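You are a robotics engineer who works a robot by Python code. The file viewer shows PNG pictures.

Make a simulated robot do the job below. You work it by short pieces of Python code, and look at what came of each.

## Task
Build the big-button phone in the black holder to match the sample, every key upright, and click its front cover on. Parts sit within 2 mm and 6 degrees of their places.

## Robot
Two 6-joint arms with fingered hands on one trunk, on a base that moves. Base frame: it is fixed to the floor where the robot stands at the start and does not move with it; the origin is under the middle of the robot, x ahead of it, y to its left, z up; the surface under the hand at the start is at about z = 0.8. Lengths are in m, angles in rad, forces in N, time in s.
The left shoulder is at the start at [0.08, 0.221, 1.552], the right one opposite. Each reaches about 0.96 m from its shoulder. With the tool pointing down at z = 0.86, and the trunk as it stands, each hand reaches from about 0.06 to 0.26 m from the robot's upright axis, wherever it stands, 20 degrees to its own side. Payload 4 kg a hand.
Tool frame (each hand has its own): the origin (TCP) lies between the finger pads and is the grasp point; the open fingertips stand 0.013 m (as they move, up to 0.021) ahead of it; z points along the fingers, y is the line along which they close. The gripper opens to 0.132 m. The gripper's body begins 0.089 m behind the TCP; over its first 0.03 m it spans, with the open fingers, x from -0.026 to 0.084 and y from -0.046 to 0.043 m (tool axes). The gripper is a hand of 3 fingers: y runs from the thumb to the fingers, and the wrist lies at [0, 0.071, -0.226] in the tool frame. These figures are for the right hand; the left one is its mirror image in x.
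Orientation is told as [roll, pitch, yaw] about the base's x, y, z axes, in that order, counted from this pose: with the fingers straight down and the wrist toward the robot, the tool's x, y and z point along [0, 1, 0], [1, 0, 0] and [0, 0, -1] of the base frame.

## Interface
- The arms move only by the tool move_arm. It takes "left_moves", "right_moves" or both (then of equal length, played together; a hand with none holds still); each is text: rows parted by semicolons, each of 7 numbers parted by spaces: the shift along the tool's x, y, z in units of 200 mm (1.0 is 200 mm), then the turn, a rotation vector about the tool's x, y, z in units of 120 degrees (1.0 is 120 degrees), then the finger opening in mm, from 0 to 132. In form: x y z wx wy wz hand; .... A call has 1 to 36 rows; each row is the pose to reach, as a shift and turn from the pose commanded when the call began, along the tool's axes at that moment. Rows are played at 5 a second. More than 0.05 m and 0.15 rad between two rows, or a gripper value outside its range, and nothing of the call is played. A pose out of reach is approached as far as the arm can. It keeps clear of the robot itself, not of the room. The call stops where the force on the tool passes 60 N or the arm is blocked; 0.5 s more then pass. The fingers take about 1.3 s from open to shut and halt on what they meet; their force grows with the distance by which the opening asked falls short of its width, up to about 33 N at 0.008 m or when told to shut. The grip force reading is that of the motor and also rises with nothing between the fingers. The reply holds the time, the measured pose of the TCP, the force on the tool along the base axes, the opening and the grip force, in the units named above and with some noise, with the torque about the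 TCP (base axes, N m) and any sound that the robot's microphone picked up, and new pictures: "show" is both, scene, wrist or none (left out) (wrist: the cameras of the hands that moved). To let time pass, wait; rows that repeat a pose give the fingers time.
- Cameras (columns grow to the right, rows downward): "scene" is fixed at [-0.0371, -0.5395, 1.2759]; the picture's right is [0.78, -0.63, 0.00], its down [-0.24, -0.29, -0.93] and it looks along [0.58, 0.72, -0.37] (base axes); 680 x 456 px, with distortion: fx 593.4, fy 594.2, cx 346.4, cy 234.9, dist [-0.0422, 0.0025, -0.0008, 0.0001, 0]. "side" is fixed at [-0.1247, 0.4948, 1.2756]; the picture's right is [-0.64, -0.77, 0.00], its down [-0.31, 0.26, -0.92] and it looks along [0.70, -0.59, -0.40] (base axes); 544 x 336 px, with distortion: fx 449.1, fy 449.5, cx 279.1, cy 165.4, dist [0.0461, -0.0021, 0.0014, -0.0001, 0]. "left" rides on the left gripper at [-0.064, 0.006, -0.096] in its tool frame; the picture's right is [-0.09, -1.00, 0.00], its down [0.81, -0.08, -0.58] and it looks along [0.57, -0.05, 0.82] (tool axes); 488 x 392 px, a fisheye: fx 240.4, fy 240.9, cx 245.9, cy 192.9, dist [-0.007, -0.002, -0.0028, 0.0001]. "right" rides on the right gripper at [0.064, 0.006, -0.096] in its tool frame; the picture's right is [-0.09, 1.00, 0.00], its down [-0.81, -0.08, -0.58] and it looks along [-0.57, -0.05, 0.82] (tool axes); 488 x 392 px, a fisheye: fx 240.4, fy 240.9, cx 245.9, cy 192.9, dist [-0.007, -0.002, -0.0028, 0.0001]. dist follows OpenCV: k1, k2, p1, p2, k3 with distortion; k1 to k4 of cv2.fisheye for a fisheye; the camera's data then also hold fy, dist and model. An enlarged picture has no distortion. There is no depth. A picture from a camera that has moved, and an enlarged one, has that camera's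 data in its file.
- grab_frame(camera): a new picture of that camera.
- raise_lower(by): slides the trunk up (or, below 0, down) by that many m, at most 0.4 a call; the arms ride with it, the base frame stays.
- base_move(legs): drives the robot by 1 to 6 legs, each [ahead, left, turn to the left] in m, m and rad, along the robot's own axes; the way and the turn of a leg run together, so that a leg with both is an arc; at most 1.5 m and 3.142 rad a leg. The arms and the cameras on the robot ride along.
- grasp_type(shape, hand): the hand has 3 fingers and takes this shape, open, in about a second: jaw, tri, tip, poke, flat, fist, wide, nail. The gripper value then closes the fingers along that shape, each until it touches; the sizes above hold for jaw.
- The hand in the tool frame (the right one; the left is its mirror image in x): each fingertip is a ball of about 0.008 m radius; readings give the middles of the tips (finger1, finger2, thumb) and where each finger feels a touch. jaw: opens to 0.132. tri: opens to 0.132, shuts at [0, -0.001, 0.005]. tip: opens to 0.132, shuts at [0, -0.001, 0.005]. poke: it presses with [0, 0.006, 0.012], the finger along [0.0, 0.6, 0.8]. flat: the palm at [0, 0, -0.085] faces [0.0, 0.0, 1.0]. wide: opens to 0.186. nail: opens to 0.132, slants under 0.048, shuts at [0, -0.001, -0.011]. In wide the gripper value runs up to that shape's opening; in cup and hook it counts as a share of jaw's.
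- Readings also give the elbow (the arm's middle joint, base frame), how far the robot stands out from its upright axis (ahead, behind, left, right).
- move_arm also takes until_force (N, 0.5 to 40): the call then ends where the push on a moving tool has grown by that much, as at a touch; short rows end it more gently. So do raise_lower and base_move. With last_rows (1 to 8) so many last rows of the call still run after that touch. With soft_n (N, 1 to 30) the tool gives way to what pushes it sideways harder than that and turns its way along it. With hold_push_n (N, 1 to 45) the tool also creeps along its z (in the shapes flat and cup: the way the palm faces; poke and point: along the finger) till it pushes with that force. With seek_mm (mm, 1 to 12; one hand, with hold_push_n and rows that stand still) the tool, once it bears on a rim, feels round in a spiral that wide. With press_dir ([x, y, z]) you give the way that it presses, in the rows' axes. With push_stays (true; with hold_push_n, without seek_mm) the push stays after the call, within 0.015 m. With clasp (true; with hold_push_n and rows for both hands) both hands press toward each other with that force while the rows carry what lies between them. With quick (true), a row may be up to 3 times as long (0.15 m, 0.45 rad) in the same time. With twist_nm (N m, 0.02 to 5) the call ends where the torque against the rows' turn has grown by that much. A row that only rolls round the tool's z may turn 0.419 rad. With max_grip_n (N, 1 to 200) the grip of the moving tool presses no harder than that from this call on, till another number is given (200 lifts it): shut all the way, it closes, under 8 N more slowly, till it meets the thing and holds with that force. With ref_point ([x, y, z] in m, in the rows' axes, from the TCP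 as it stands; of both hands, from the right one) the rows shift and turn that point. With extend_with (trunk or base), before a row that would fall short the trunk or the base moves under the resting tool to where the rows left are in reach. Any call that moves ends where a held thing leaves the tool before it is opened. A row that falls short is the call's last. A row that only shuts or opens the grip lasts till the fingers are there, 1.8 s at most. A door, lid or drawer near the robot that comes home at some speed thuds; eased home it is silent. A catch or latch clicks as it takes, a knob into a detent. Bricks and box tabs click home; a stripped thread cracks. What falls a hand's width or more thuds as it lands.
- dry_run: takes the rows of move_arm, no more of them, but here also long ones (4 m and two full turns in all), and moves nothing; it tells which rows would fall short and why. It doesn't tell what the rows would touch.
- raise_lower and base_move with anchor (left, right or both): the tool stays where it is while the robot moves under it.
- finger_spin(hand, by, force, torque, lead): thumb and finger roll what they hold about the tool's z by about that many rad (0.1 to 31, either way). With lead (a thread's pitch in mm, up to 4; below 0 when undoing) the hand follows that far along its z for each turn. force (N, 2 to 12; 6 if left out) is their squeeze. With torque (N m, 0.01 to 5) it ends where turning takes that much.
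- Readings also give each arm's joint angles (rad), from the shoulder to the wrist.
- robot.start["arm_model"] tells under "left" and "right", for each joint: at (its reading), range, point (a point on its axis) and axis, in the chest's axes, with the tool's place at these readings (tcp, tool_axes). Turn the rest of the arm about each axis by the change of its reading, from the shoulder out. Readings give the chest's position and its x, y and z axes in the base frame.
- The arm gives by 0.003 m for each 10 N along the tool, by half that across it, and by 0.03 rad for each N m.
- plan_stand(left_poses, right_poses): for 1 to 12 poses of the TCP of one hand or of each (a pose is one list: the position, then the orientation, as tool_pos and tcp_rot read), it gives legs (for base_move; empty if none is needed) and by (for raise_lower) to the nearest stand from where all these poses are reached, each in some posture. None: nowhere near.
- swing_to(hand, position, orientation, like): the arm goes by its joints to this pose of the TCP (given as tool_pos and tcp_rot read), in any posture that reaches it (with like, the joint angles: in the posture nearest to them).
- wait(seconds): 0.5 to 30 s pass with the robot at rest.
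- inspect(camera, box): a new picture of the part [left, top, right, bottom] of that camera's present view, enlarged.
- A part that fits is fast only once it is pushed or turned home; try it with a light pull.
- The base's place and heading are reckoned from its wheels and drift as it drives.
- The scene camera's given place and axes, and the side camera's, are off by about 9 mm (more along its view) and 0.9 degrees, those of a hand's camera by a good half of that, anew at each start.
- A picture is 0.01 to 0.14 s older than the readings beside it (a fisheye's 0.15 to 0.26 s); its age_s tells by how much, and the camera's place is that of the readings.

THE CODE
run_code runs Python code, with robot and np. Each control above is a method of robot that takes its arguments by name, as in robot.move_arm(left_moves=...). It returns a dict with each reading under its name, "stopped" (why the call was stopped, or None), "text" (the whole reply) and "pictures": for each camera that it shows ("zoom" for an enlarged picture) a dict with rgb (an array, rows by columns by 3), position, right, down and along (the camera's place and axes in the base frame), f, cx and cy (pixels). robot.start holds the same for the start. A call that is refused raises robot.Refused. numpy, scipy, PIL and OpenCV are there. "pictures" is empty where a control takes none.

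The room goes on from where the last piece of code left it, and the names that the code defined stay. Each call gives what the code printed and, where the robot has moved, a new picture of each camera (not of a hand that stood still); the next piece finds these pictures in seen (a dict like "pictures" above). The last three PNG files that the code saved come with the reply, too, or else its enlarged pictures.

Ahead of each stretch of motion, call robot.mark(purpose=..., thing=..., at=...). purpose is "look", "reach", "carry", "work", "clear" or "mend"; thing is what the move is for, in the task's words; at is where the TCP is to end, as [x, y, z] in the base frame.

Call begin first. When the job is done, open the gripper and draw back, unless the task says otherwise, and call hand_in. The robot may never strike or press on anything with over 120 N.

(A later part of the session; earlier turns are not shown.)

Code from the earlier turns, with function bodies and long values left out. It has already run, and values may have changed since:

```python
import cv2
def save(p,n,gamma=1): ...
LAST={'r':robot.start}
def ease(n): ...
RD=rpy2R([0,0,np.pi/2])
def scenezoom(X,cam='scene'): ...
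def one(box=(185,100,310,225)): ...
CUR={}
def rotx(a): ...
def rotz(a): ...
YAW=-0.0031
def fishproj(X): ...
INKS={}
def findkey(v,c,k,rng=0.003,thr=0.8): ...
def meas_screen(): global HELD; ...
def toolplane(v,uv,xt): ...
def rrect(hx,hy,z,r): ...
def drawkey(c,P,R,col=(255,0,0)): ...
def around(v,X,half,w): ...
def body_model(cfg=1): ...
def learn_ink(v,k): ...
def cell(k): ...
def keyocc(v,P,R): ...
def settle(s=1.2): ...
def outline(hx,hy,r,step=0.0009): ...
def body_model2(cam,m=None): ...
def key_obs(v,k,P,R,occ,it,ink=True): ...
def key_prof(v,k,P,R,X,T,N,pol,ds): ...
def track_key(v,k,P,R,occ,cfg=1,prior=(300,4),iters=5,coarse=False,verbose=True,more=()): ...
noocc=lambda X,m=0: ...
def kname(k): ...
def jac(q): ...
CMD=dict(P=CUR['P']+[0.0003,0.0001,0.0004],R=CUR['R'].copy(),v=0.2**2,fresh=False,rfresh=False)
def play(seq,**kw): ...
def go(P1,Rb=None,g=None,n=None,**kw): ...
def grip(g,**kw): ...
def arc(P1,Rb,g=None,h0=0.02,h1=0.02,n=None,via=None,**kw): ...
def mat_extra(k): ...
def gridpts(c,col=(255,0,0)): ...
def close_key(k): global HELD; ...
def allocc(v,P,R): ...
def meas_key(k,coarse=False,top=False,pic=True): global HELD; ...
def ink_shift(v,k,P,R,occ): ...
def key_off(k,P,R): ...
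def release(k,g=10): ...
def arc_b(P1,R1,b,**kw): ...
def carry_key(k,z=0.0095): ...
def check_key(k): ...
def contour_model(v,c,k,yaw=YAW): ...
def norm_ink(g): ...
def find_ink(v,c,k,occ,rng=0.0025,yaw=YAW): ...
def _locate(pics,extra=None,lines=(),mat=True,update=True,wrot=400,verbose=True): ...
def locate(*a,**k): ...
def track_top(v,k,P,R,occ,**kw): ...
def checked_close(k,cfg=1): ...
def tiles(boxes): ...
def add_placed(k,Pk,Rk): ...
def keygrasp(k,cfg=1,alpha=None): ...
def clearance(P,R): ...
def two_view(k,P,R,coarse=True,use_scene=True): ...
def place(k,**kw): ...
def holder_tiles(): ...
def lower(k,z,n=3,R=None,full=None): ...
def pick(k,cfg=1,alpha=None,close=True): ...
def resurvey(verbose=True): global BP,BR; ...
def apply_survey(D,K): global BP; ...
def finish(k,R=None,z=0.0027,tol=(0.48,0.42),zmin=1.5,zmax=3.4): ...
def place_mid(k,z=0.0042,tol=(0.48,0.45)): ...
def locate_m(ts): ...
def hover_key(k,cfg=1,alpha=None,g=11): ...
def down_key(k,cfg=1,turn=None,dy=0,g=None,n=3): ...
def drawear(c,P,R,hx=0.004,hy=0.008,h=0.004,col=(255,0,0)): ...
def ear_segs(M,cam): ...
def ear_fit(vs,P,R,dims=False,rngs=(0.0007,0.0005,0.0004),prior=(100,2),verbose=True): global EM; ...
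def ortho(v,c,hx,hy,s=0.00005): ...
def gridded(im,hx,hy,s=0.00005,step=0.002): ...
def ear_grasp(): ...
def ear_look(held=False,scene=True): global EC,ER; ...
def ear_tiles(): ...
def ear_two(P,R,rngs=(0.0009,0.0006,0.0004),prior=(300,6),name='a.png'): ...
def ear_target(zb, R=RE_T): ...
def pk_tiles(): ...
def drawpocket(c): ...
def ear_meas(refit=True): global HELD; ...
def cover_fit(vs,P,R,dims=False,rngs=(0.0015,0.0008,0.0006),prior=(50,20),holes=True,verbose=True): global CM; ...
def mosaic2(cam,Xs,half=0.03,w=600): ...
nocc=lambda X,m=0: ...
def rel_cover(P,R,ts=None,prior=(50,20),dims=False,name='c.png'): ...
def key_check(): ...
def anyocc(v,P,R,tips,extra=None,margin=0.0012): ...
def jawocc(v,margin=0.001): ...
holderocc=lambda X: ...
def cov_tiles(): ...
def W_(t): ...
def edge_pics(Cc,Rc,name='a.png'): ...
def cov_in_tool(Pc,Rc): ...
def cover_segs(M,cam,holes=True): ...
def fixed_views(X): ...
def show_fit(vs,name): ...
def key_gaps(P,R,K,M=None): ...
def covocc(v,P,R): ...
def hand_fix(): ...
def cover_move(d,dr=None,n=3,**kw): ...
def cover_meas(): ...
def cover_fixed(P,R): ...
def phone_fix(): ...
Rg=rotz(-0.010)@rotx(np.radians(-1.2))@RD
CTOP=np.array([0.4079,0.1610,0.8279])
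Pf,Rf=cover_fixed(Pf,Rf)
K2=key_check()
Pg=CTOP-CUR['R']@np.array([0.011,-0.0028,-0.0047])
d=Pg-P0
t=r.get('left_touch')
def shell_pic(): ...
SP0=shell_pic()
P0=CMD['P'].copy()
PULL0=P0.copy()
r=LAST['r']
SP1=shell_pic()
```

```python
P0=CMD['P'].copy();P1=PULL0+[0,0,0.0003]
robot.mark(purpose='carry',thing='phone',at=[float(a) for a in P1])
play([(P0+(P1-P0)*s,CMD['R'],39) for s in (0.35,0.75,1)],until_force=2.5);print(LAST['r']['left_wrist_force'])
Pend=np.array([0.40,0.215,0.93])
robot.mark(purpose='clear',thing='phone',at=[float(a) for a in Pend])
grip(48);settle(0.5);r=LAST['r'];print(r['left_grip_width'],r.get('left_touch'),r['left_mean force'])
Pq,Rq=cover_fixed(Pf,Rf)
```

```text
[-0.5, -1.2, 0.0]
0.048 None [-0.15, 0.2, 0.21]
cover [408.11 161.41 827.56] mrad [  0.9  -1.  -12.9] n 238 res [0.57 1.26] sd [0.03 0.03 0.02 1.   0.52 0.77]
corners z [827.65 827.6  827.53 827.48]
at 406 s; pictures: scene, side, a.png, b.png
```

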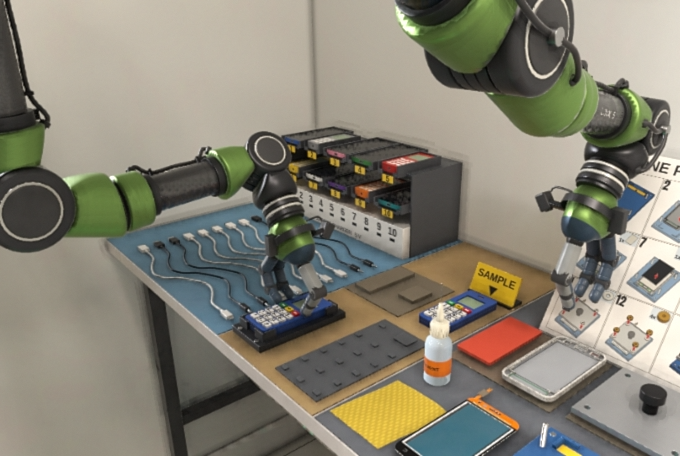

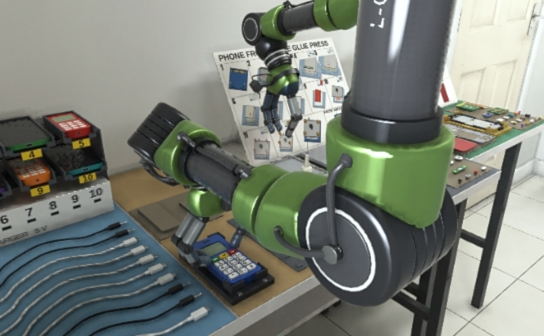

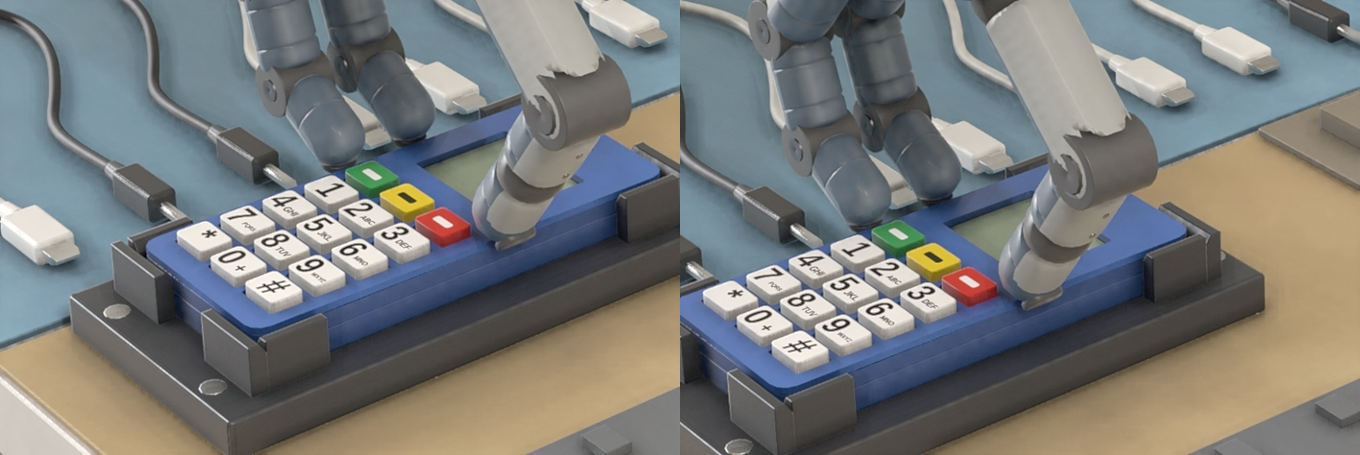

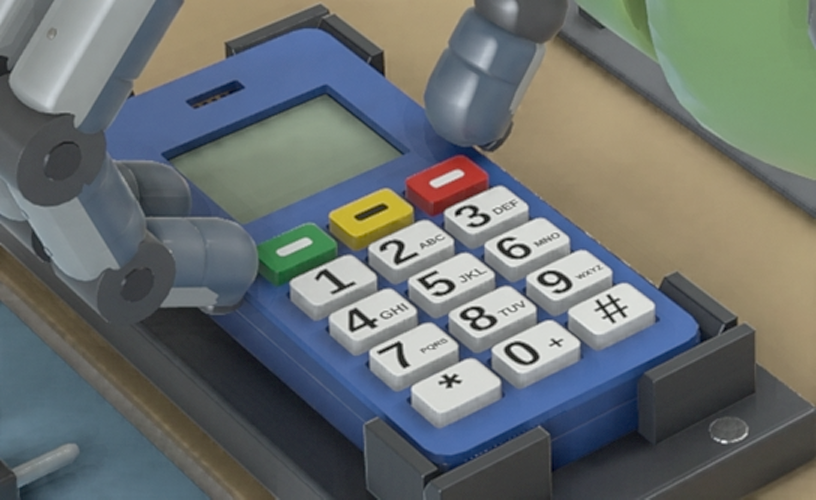

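```python
Pend=np.array([0.39,0.20,0.945])
P0=CMD['P'].copy();S=ease(9)
seq=[(P0+(Pend-P0)*[s*s,s*s,s],CMD['R'],48+42*float(np.clip((s-0.2)/0.6,0,1))) for s in S]
robot.mark(purpose='clear',thing='phone',at=[float(a) for a in Pend]);play(seq);settle()
r=LAST['r'];print(r['left_tool_pos'],r['left_grip_width'],r['left_mean force'])
K3=key_check()
Pq,Rq=cover_fixed(Pf,Rf)
a=scenezoom(np.array([0.408,0.161,0.824]));b=scenezoom(np.array([0.63,0.007,0.812]))
save(np.hstack([a['rgb'],b['rgb']]),'a.png',0.7)
a=scenezoom(np.array([0.405,0.161,0.824]),'side');b=scenezoom(np.array([0.63,0.007,0.812]),'side')
save(cv2.resize(np.hstack([a['rgb'],b['rgb']]),None,fx=1.4,fy=1.4,interpolation=cv2.INTER_CUBIC),'b.png',0.7)
pp=one(tuple(int(x) for x in (lambda uv:(uv[0]-70,uv[1]-70,uv[0]+70,uv[1]+70))(fishproj([np.array([0.408,0.161,0.828])])[0])));save(pp,'c.png',0.7)
```

```text
[0.3903, 0.1993, 0.9442] 0.0889 [0.0, -0.02, -0.14]
  G: [ 0.44 -0.53 -0.02]  Y: [ 0.41 -0.38  0.  ]  R: [ 0.39 -0.33  0.  ]
  1: [ 0.47 -0.17  0.01]  2: [ 0.31 -0.18  0.01]  3: [ 0.32 -0.07  0.  ]
  4: [ 0.38 -0.4  -0.  ]  5: [ 0.38 -0.27 -0.  ]  6: [ 0.42 -0.33 -0.  ]
  7: [ 0.16 -0.3  -0.01]  8: [ 0.12 -0.16  0.01]  9: [ 0.37  0.01 -0.01]
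  *: [ 0.4  -0.28 -0.  ]  0: [ 0.04 -0.1   0.  ]  #: [ 0.42 -0.27 -0.  ]
cover [408.1  161.39 827.54] mrad [  1.3  -0.3 -13.1] n 306 res [0.39 1.19] sd [0.03 0.02 0.02 0.74 0.35 0.61]
corners z [827.59 827.52 827.56 827.49]
at 410 s; pictures: scene, left, side, a.png, b.png, c.png
```

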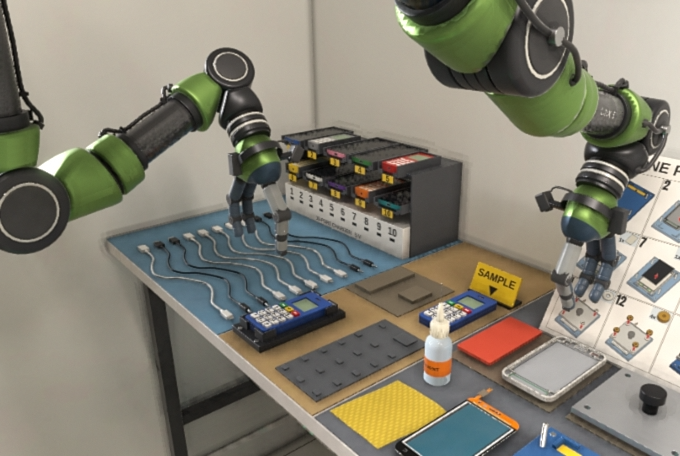

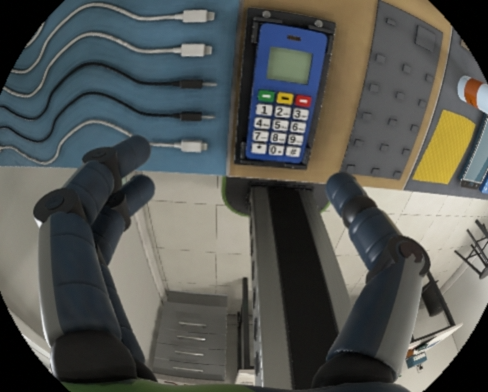

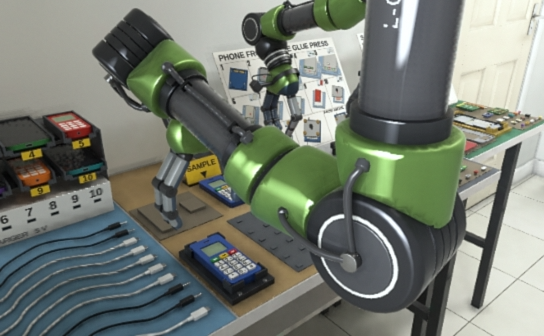

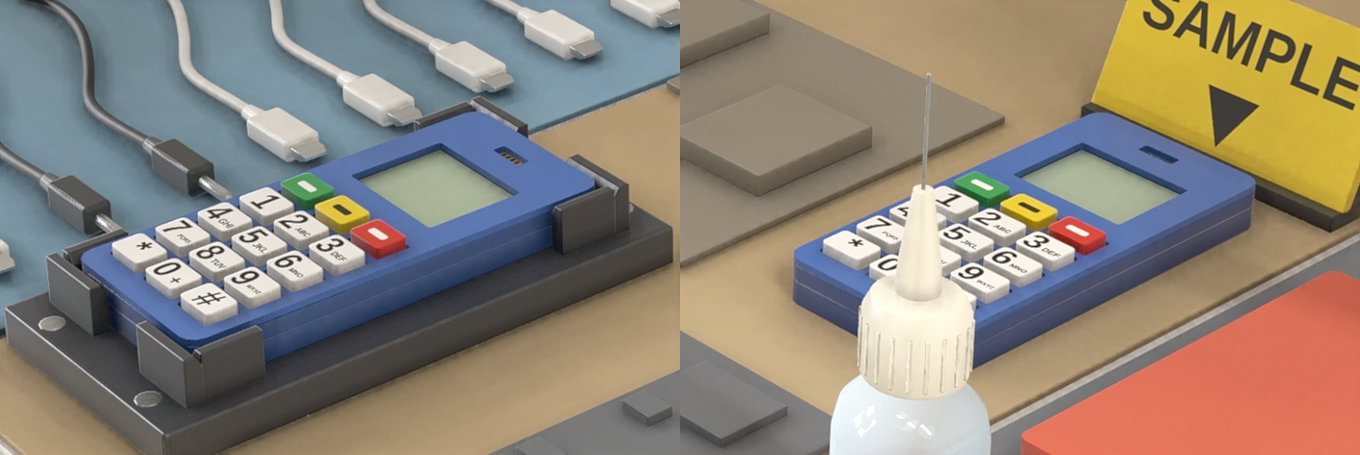

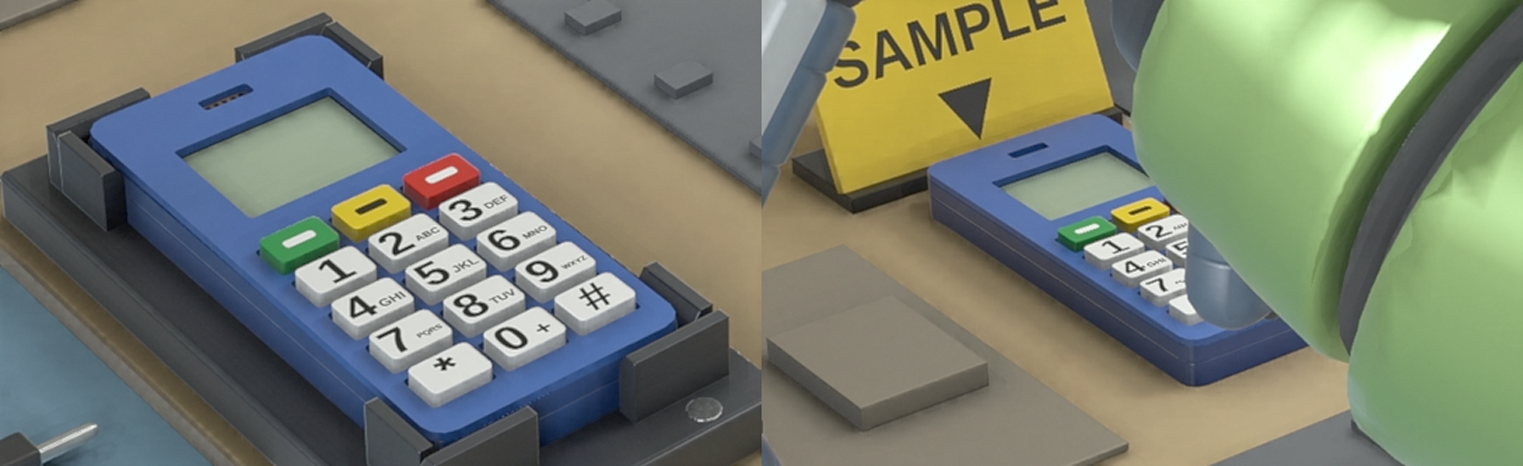

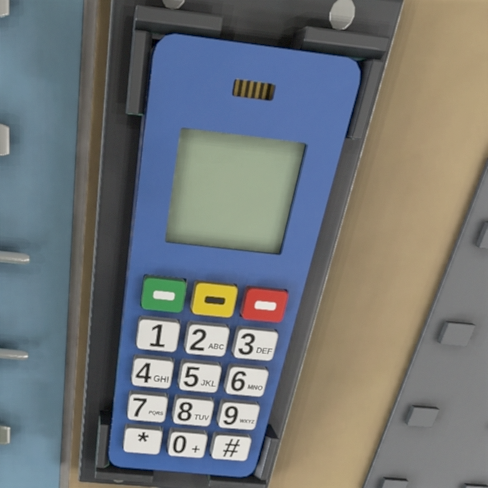

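```python
a=robot.start['pictures']['scene']['rgb'];b=robot.grab_frame(camera='scene')['pictures']['scene']['rgb']
d=np.clip(np.abs(cv2.GaussianBlur(a,(0,0),1).astype(int)-cv2.GaussianBlur(b,(0,0),1).astype(int))*3,0,255).astype(np.uint8)
save(np.vstack([np.hstack([a,b]),np.hstack([d,np.zeros_like(d)])]),'a.png')
```

```text
at 410 s; pictures: a.png
```

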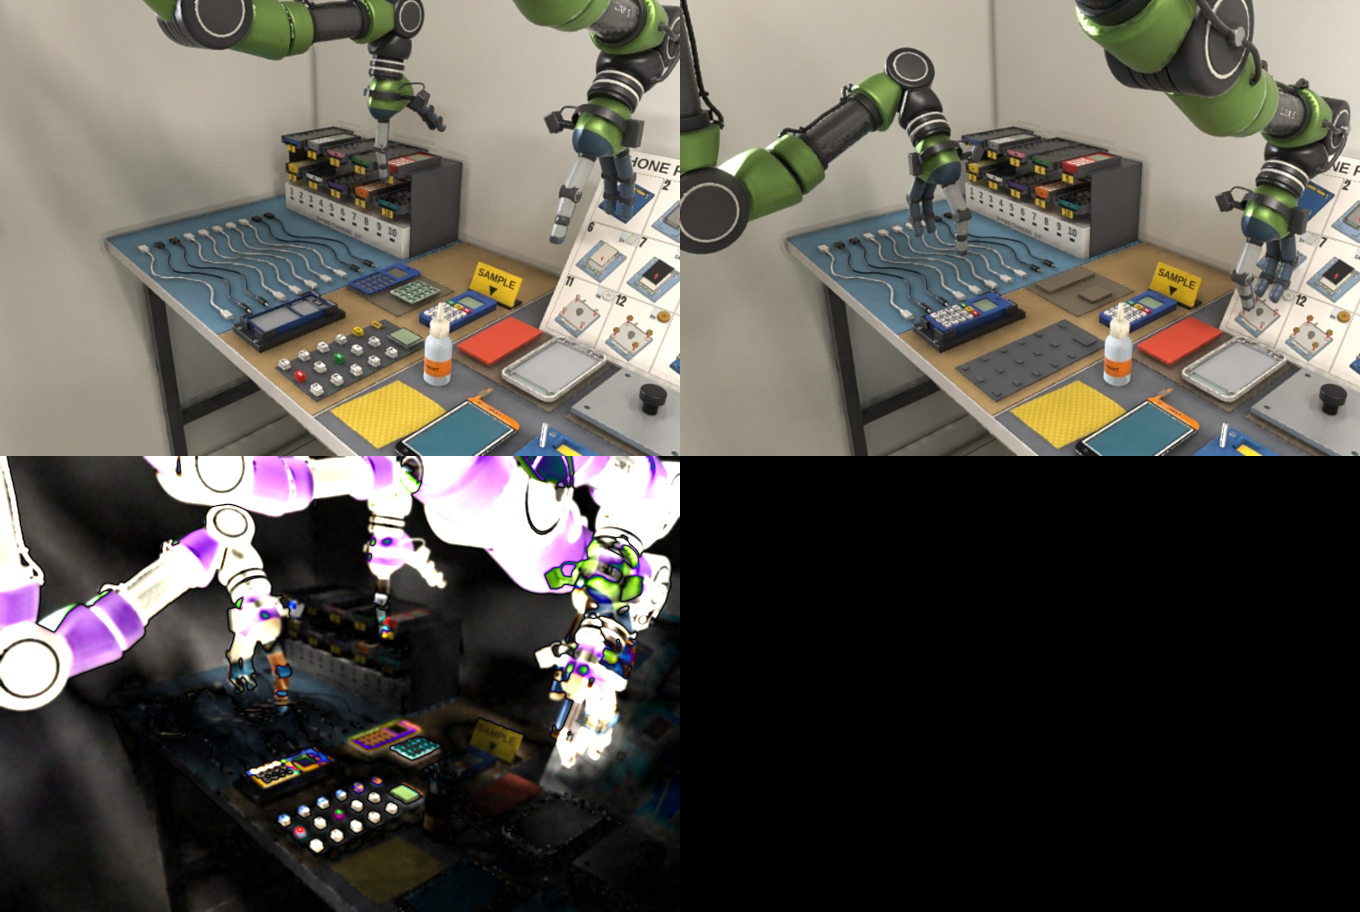

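Request:
hand_in()

```text
Handed in.
```

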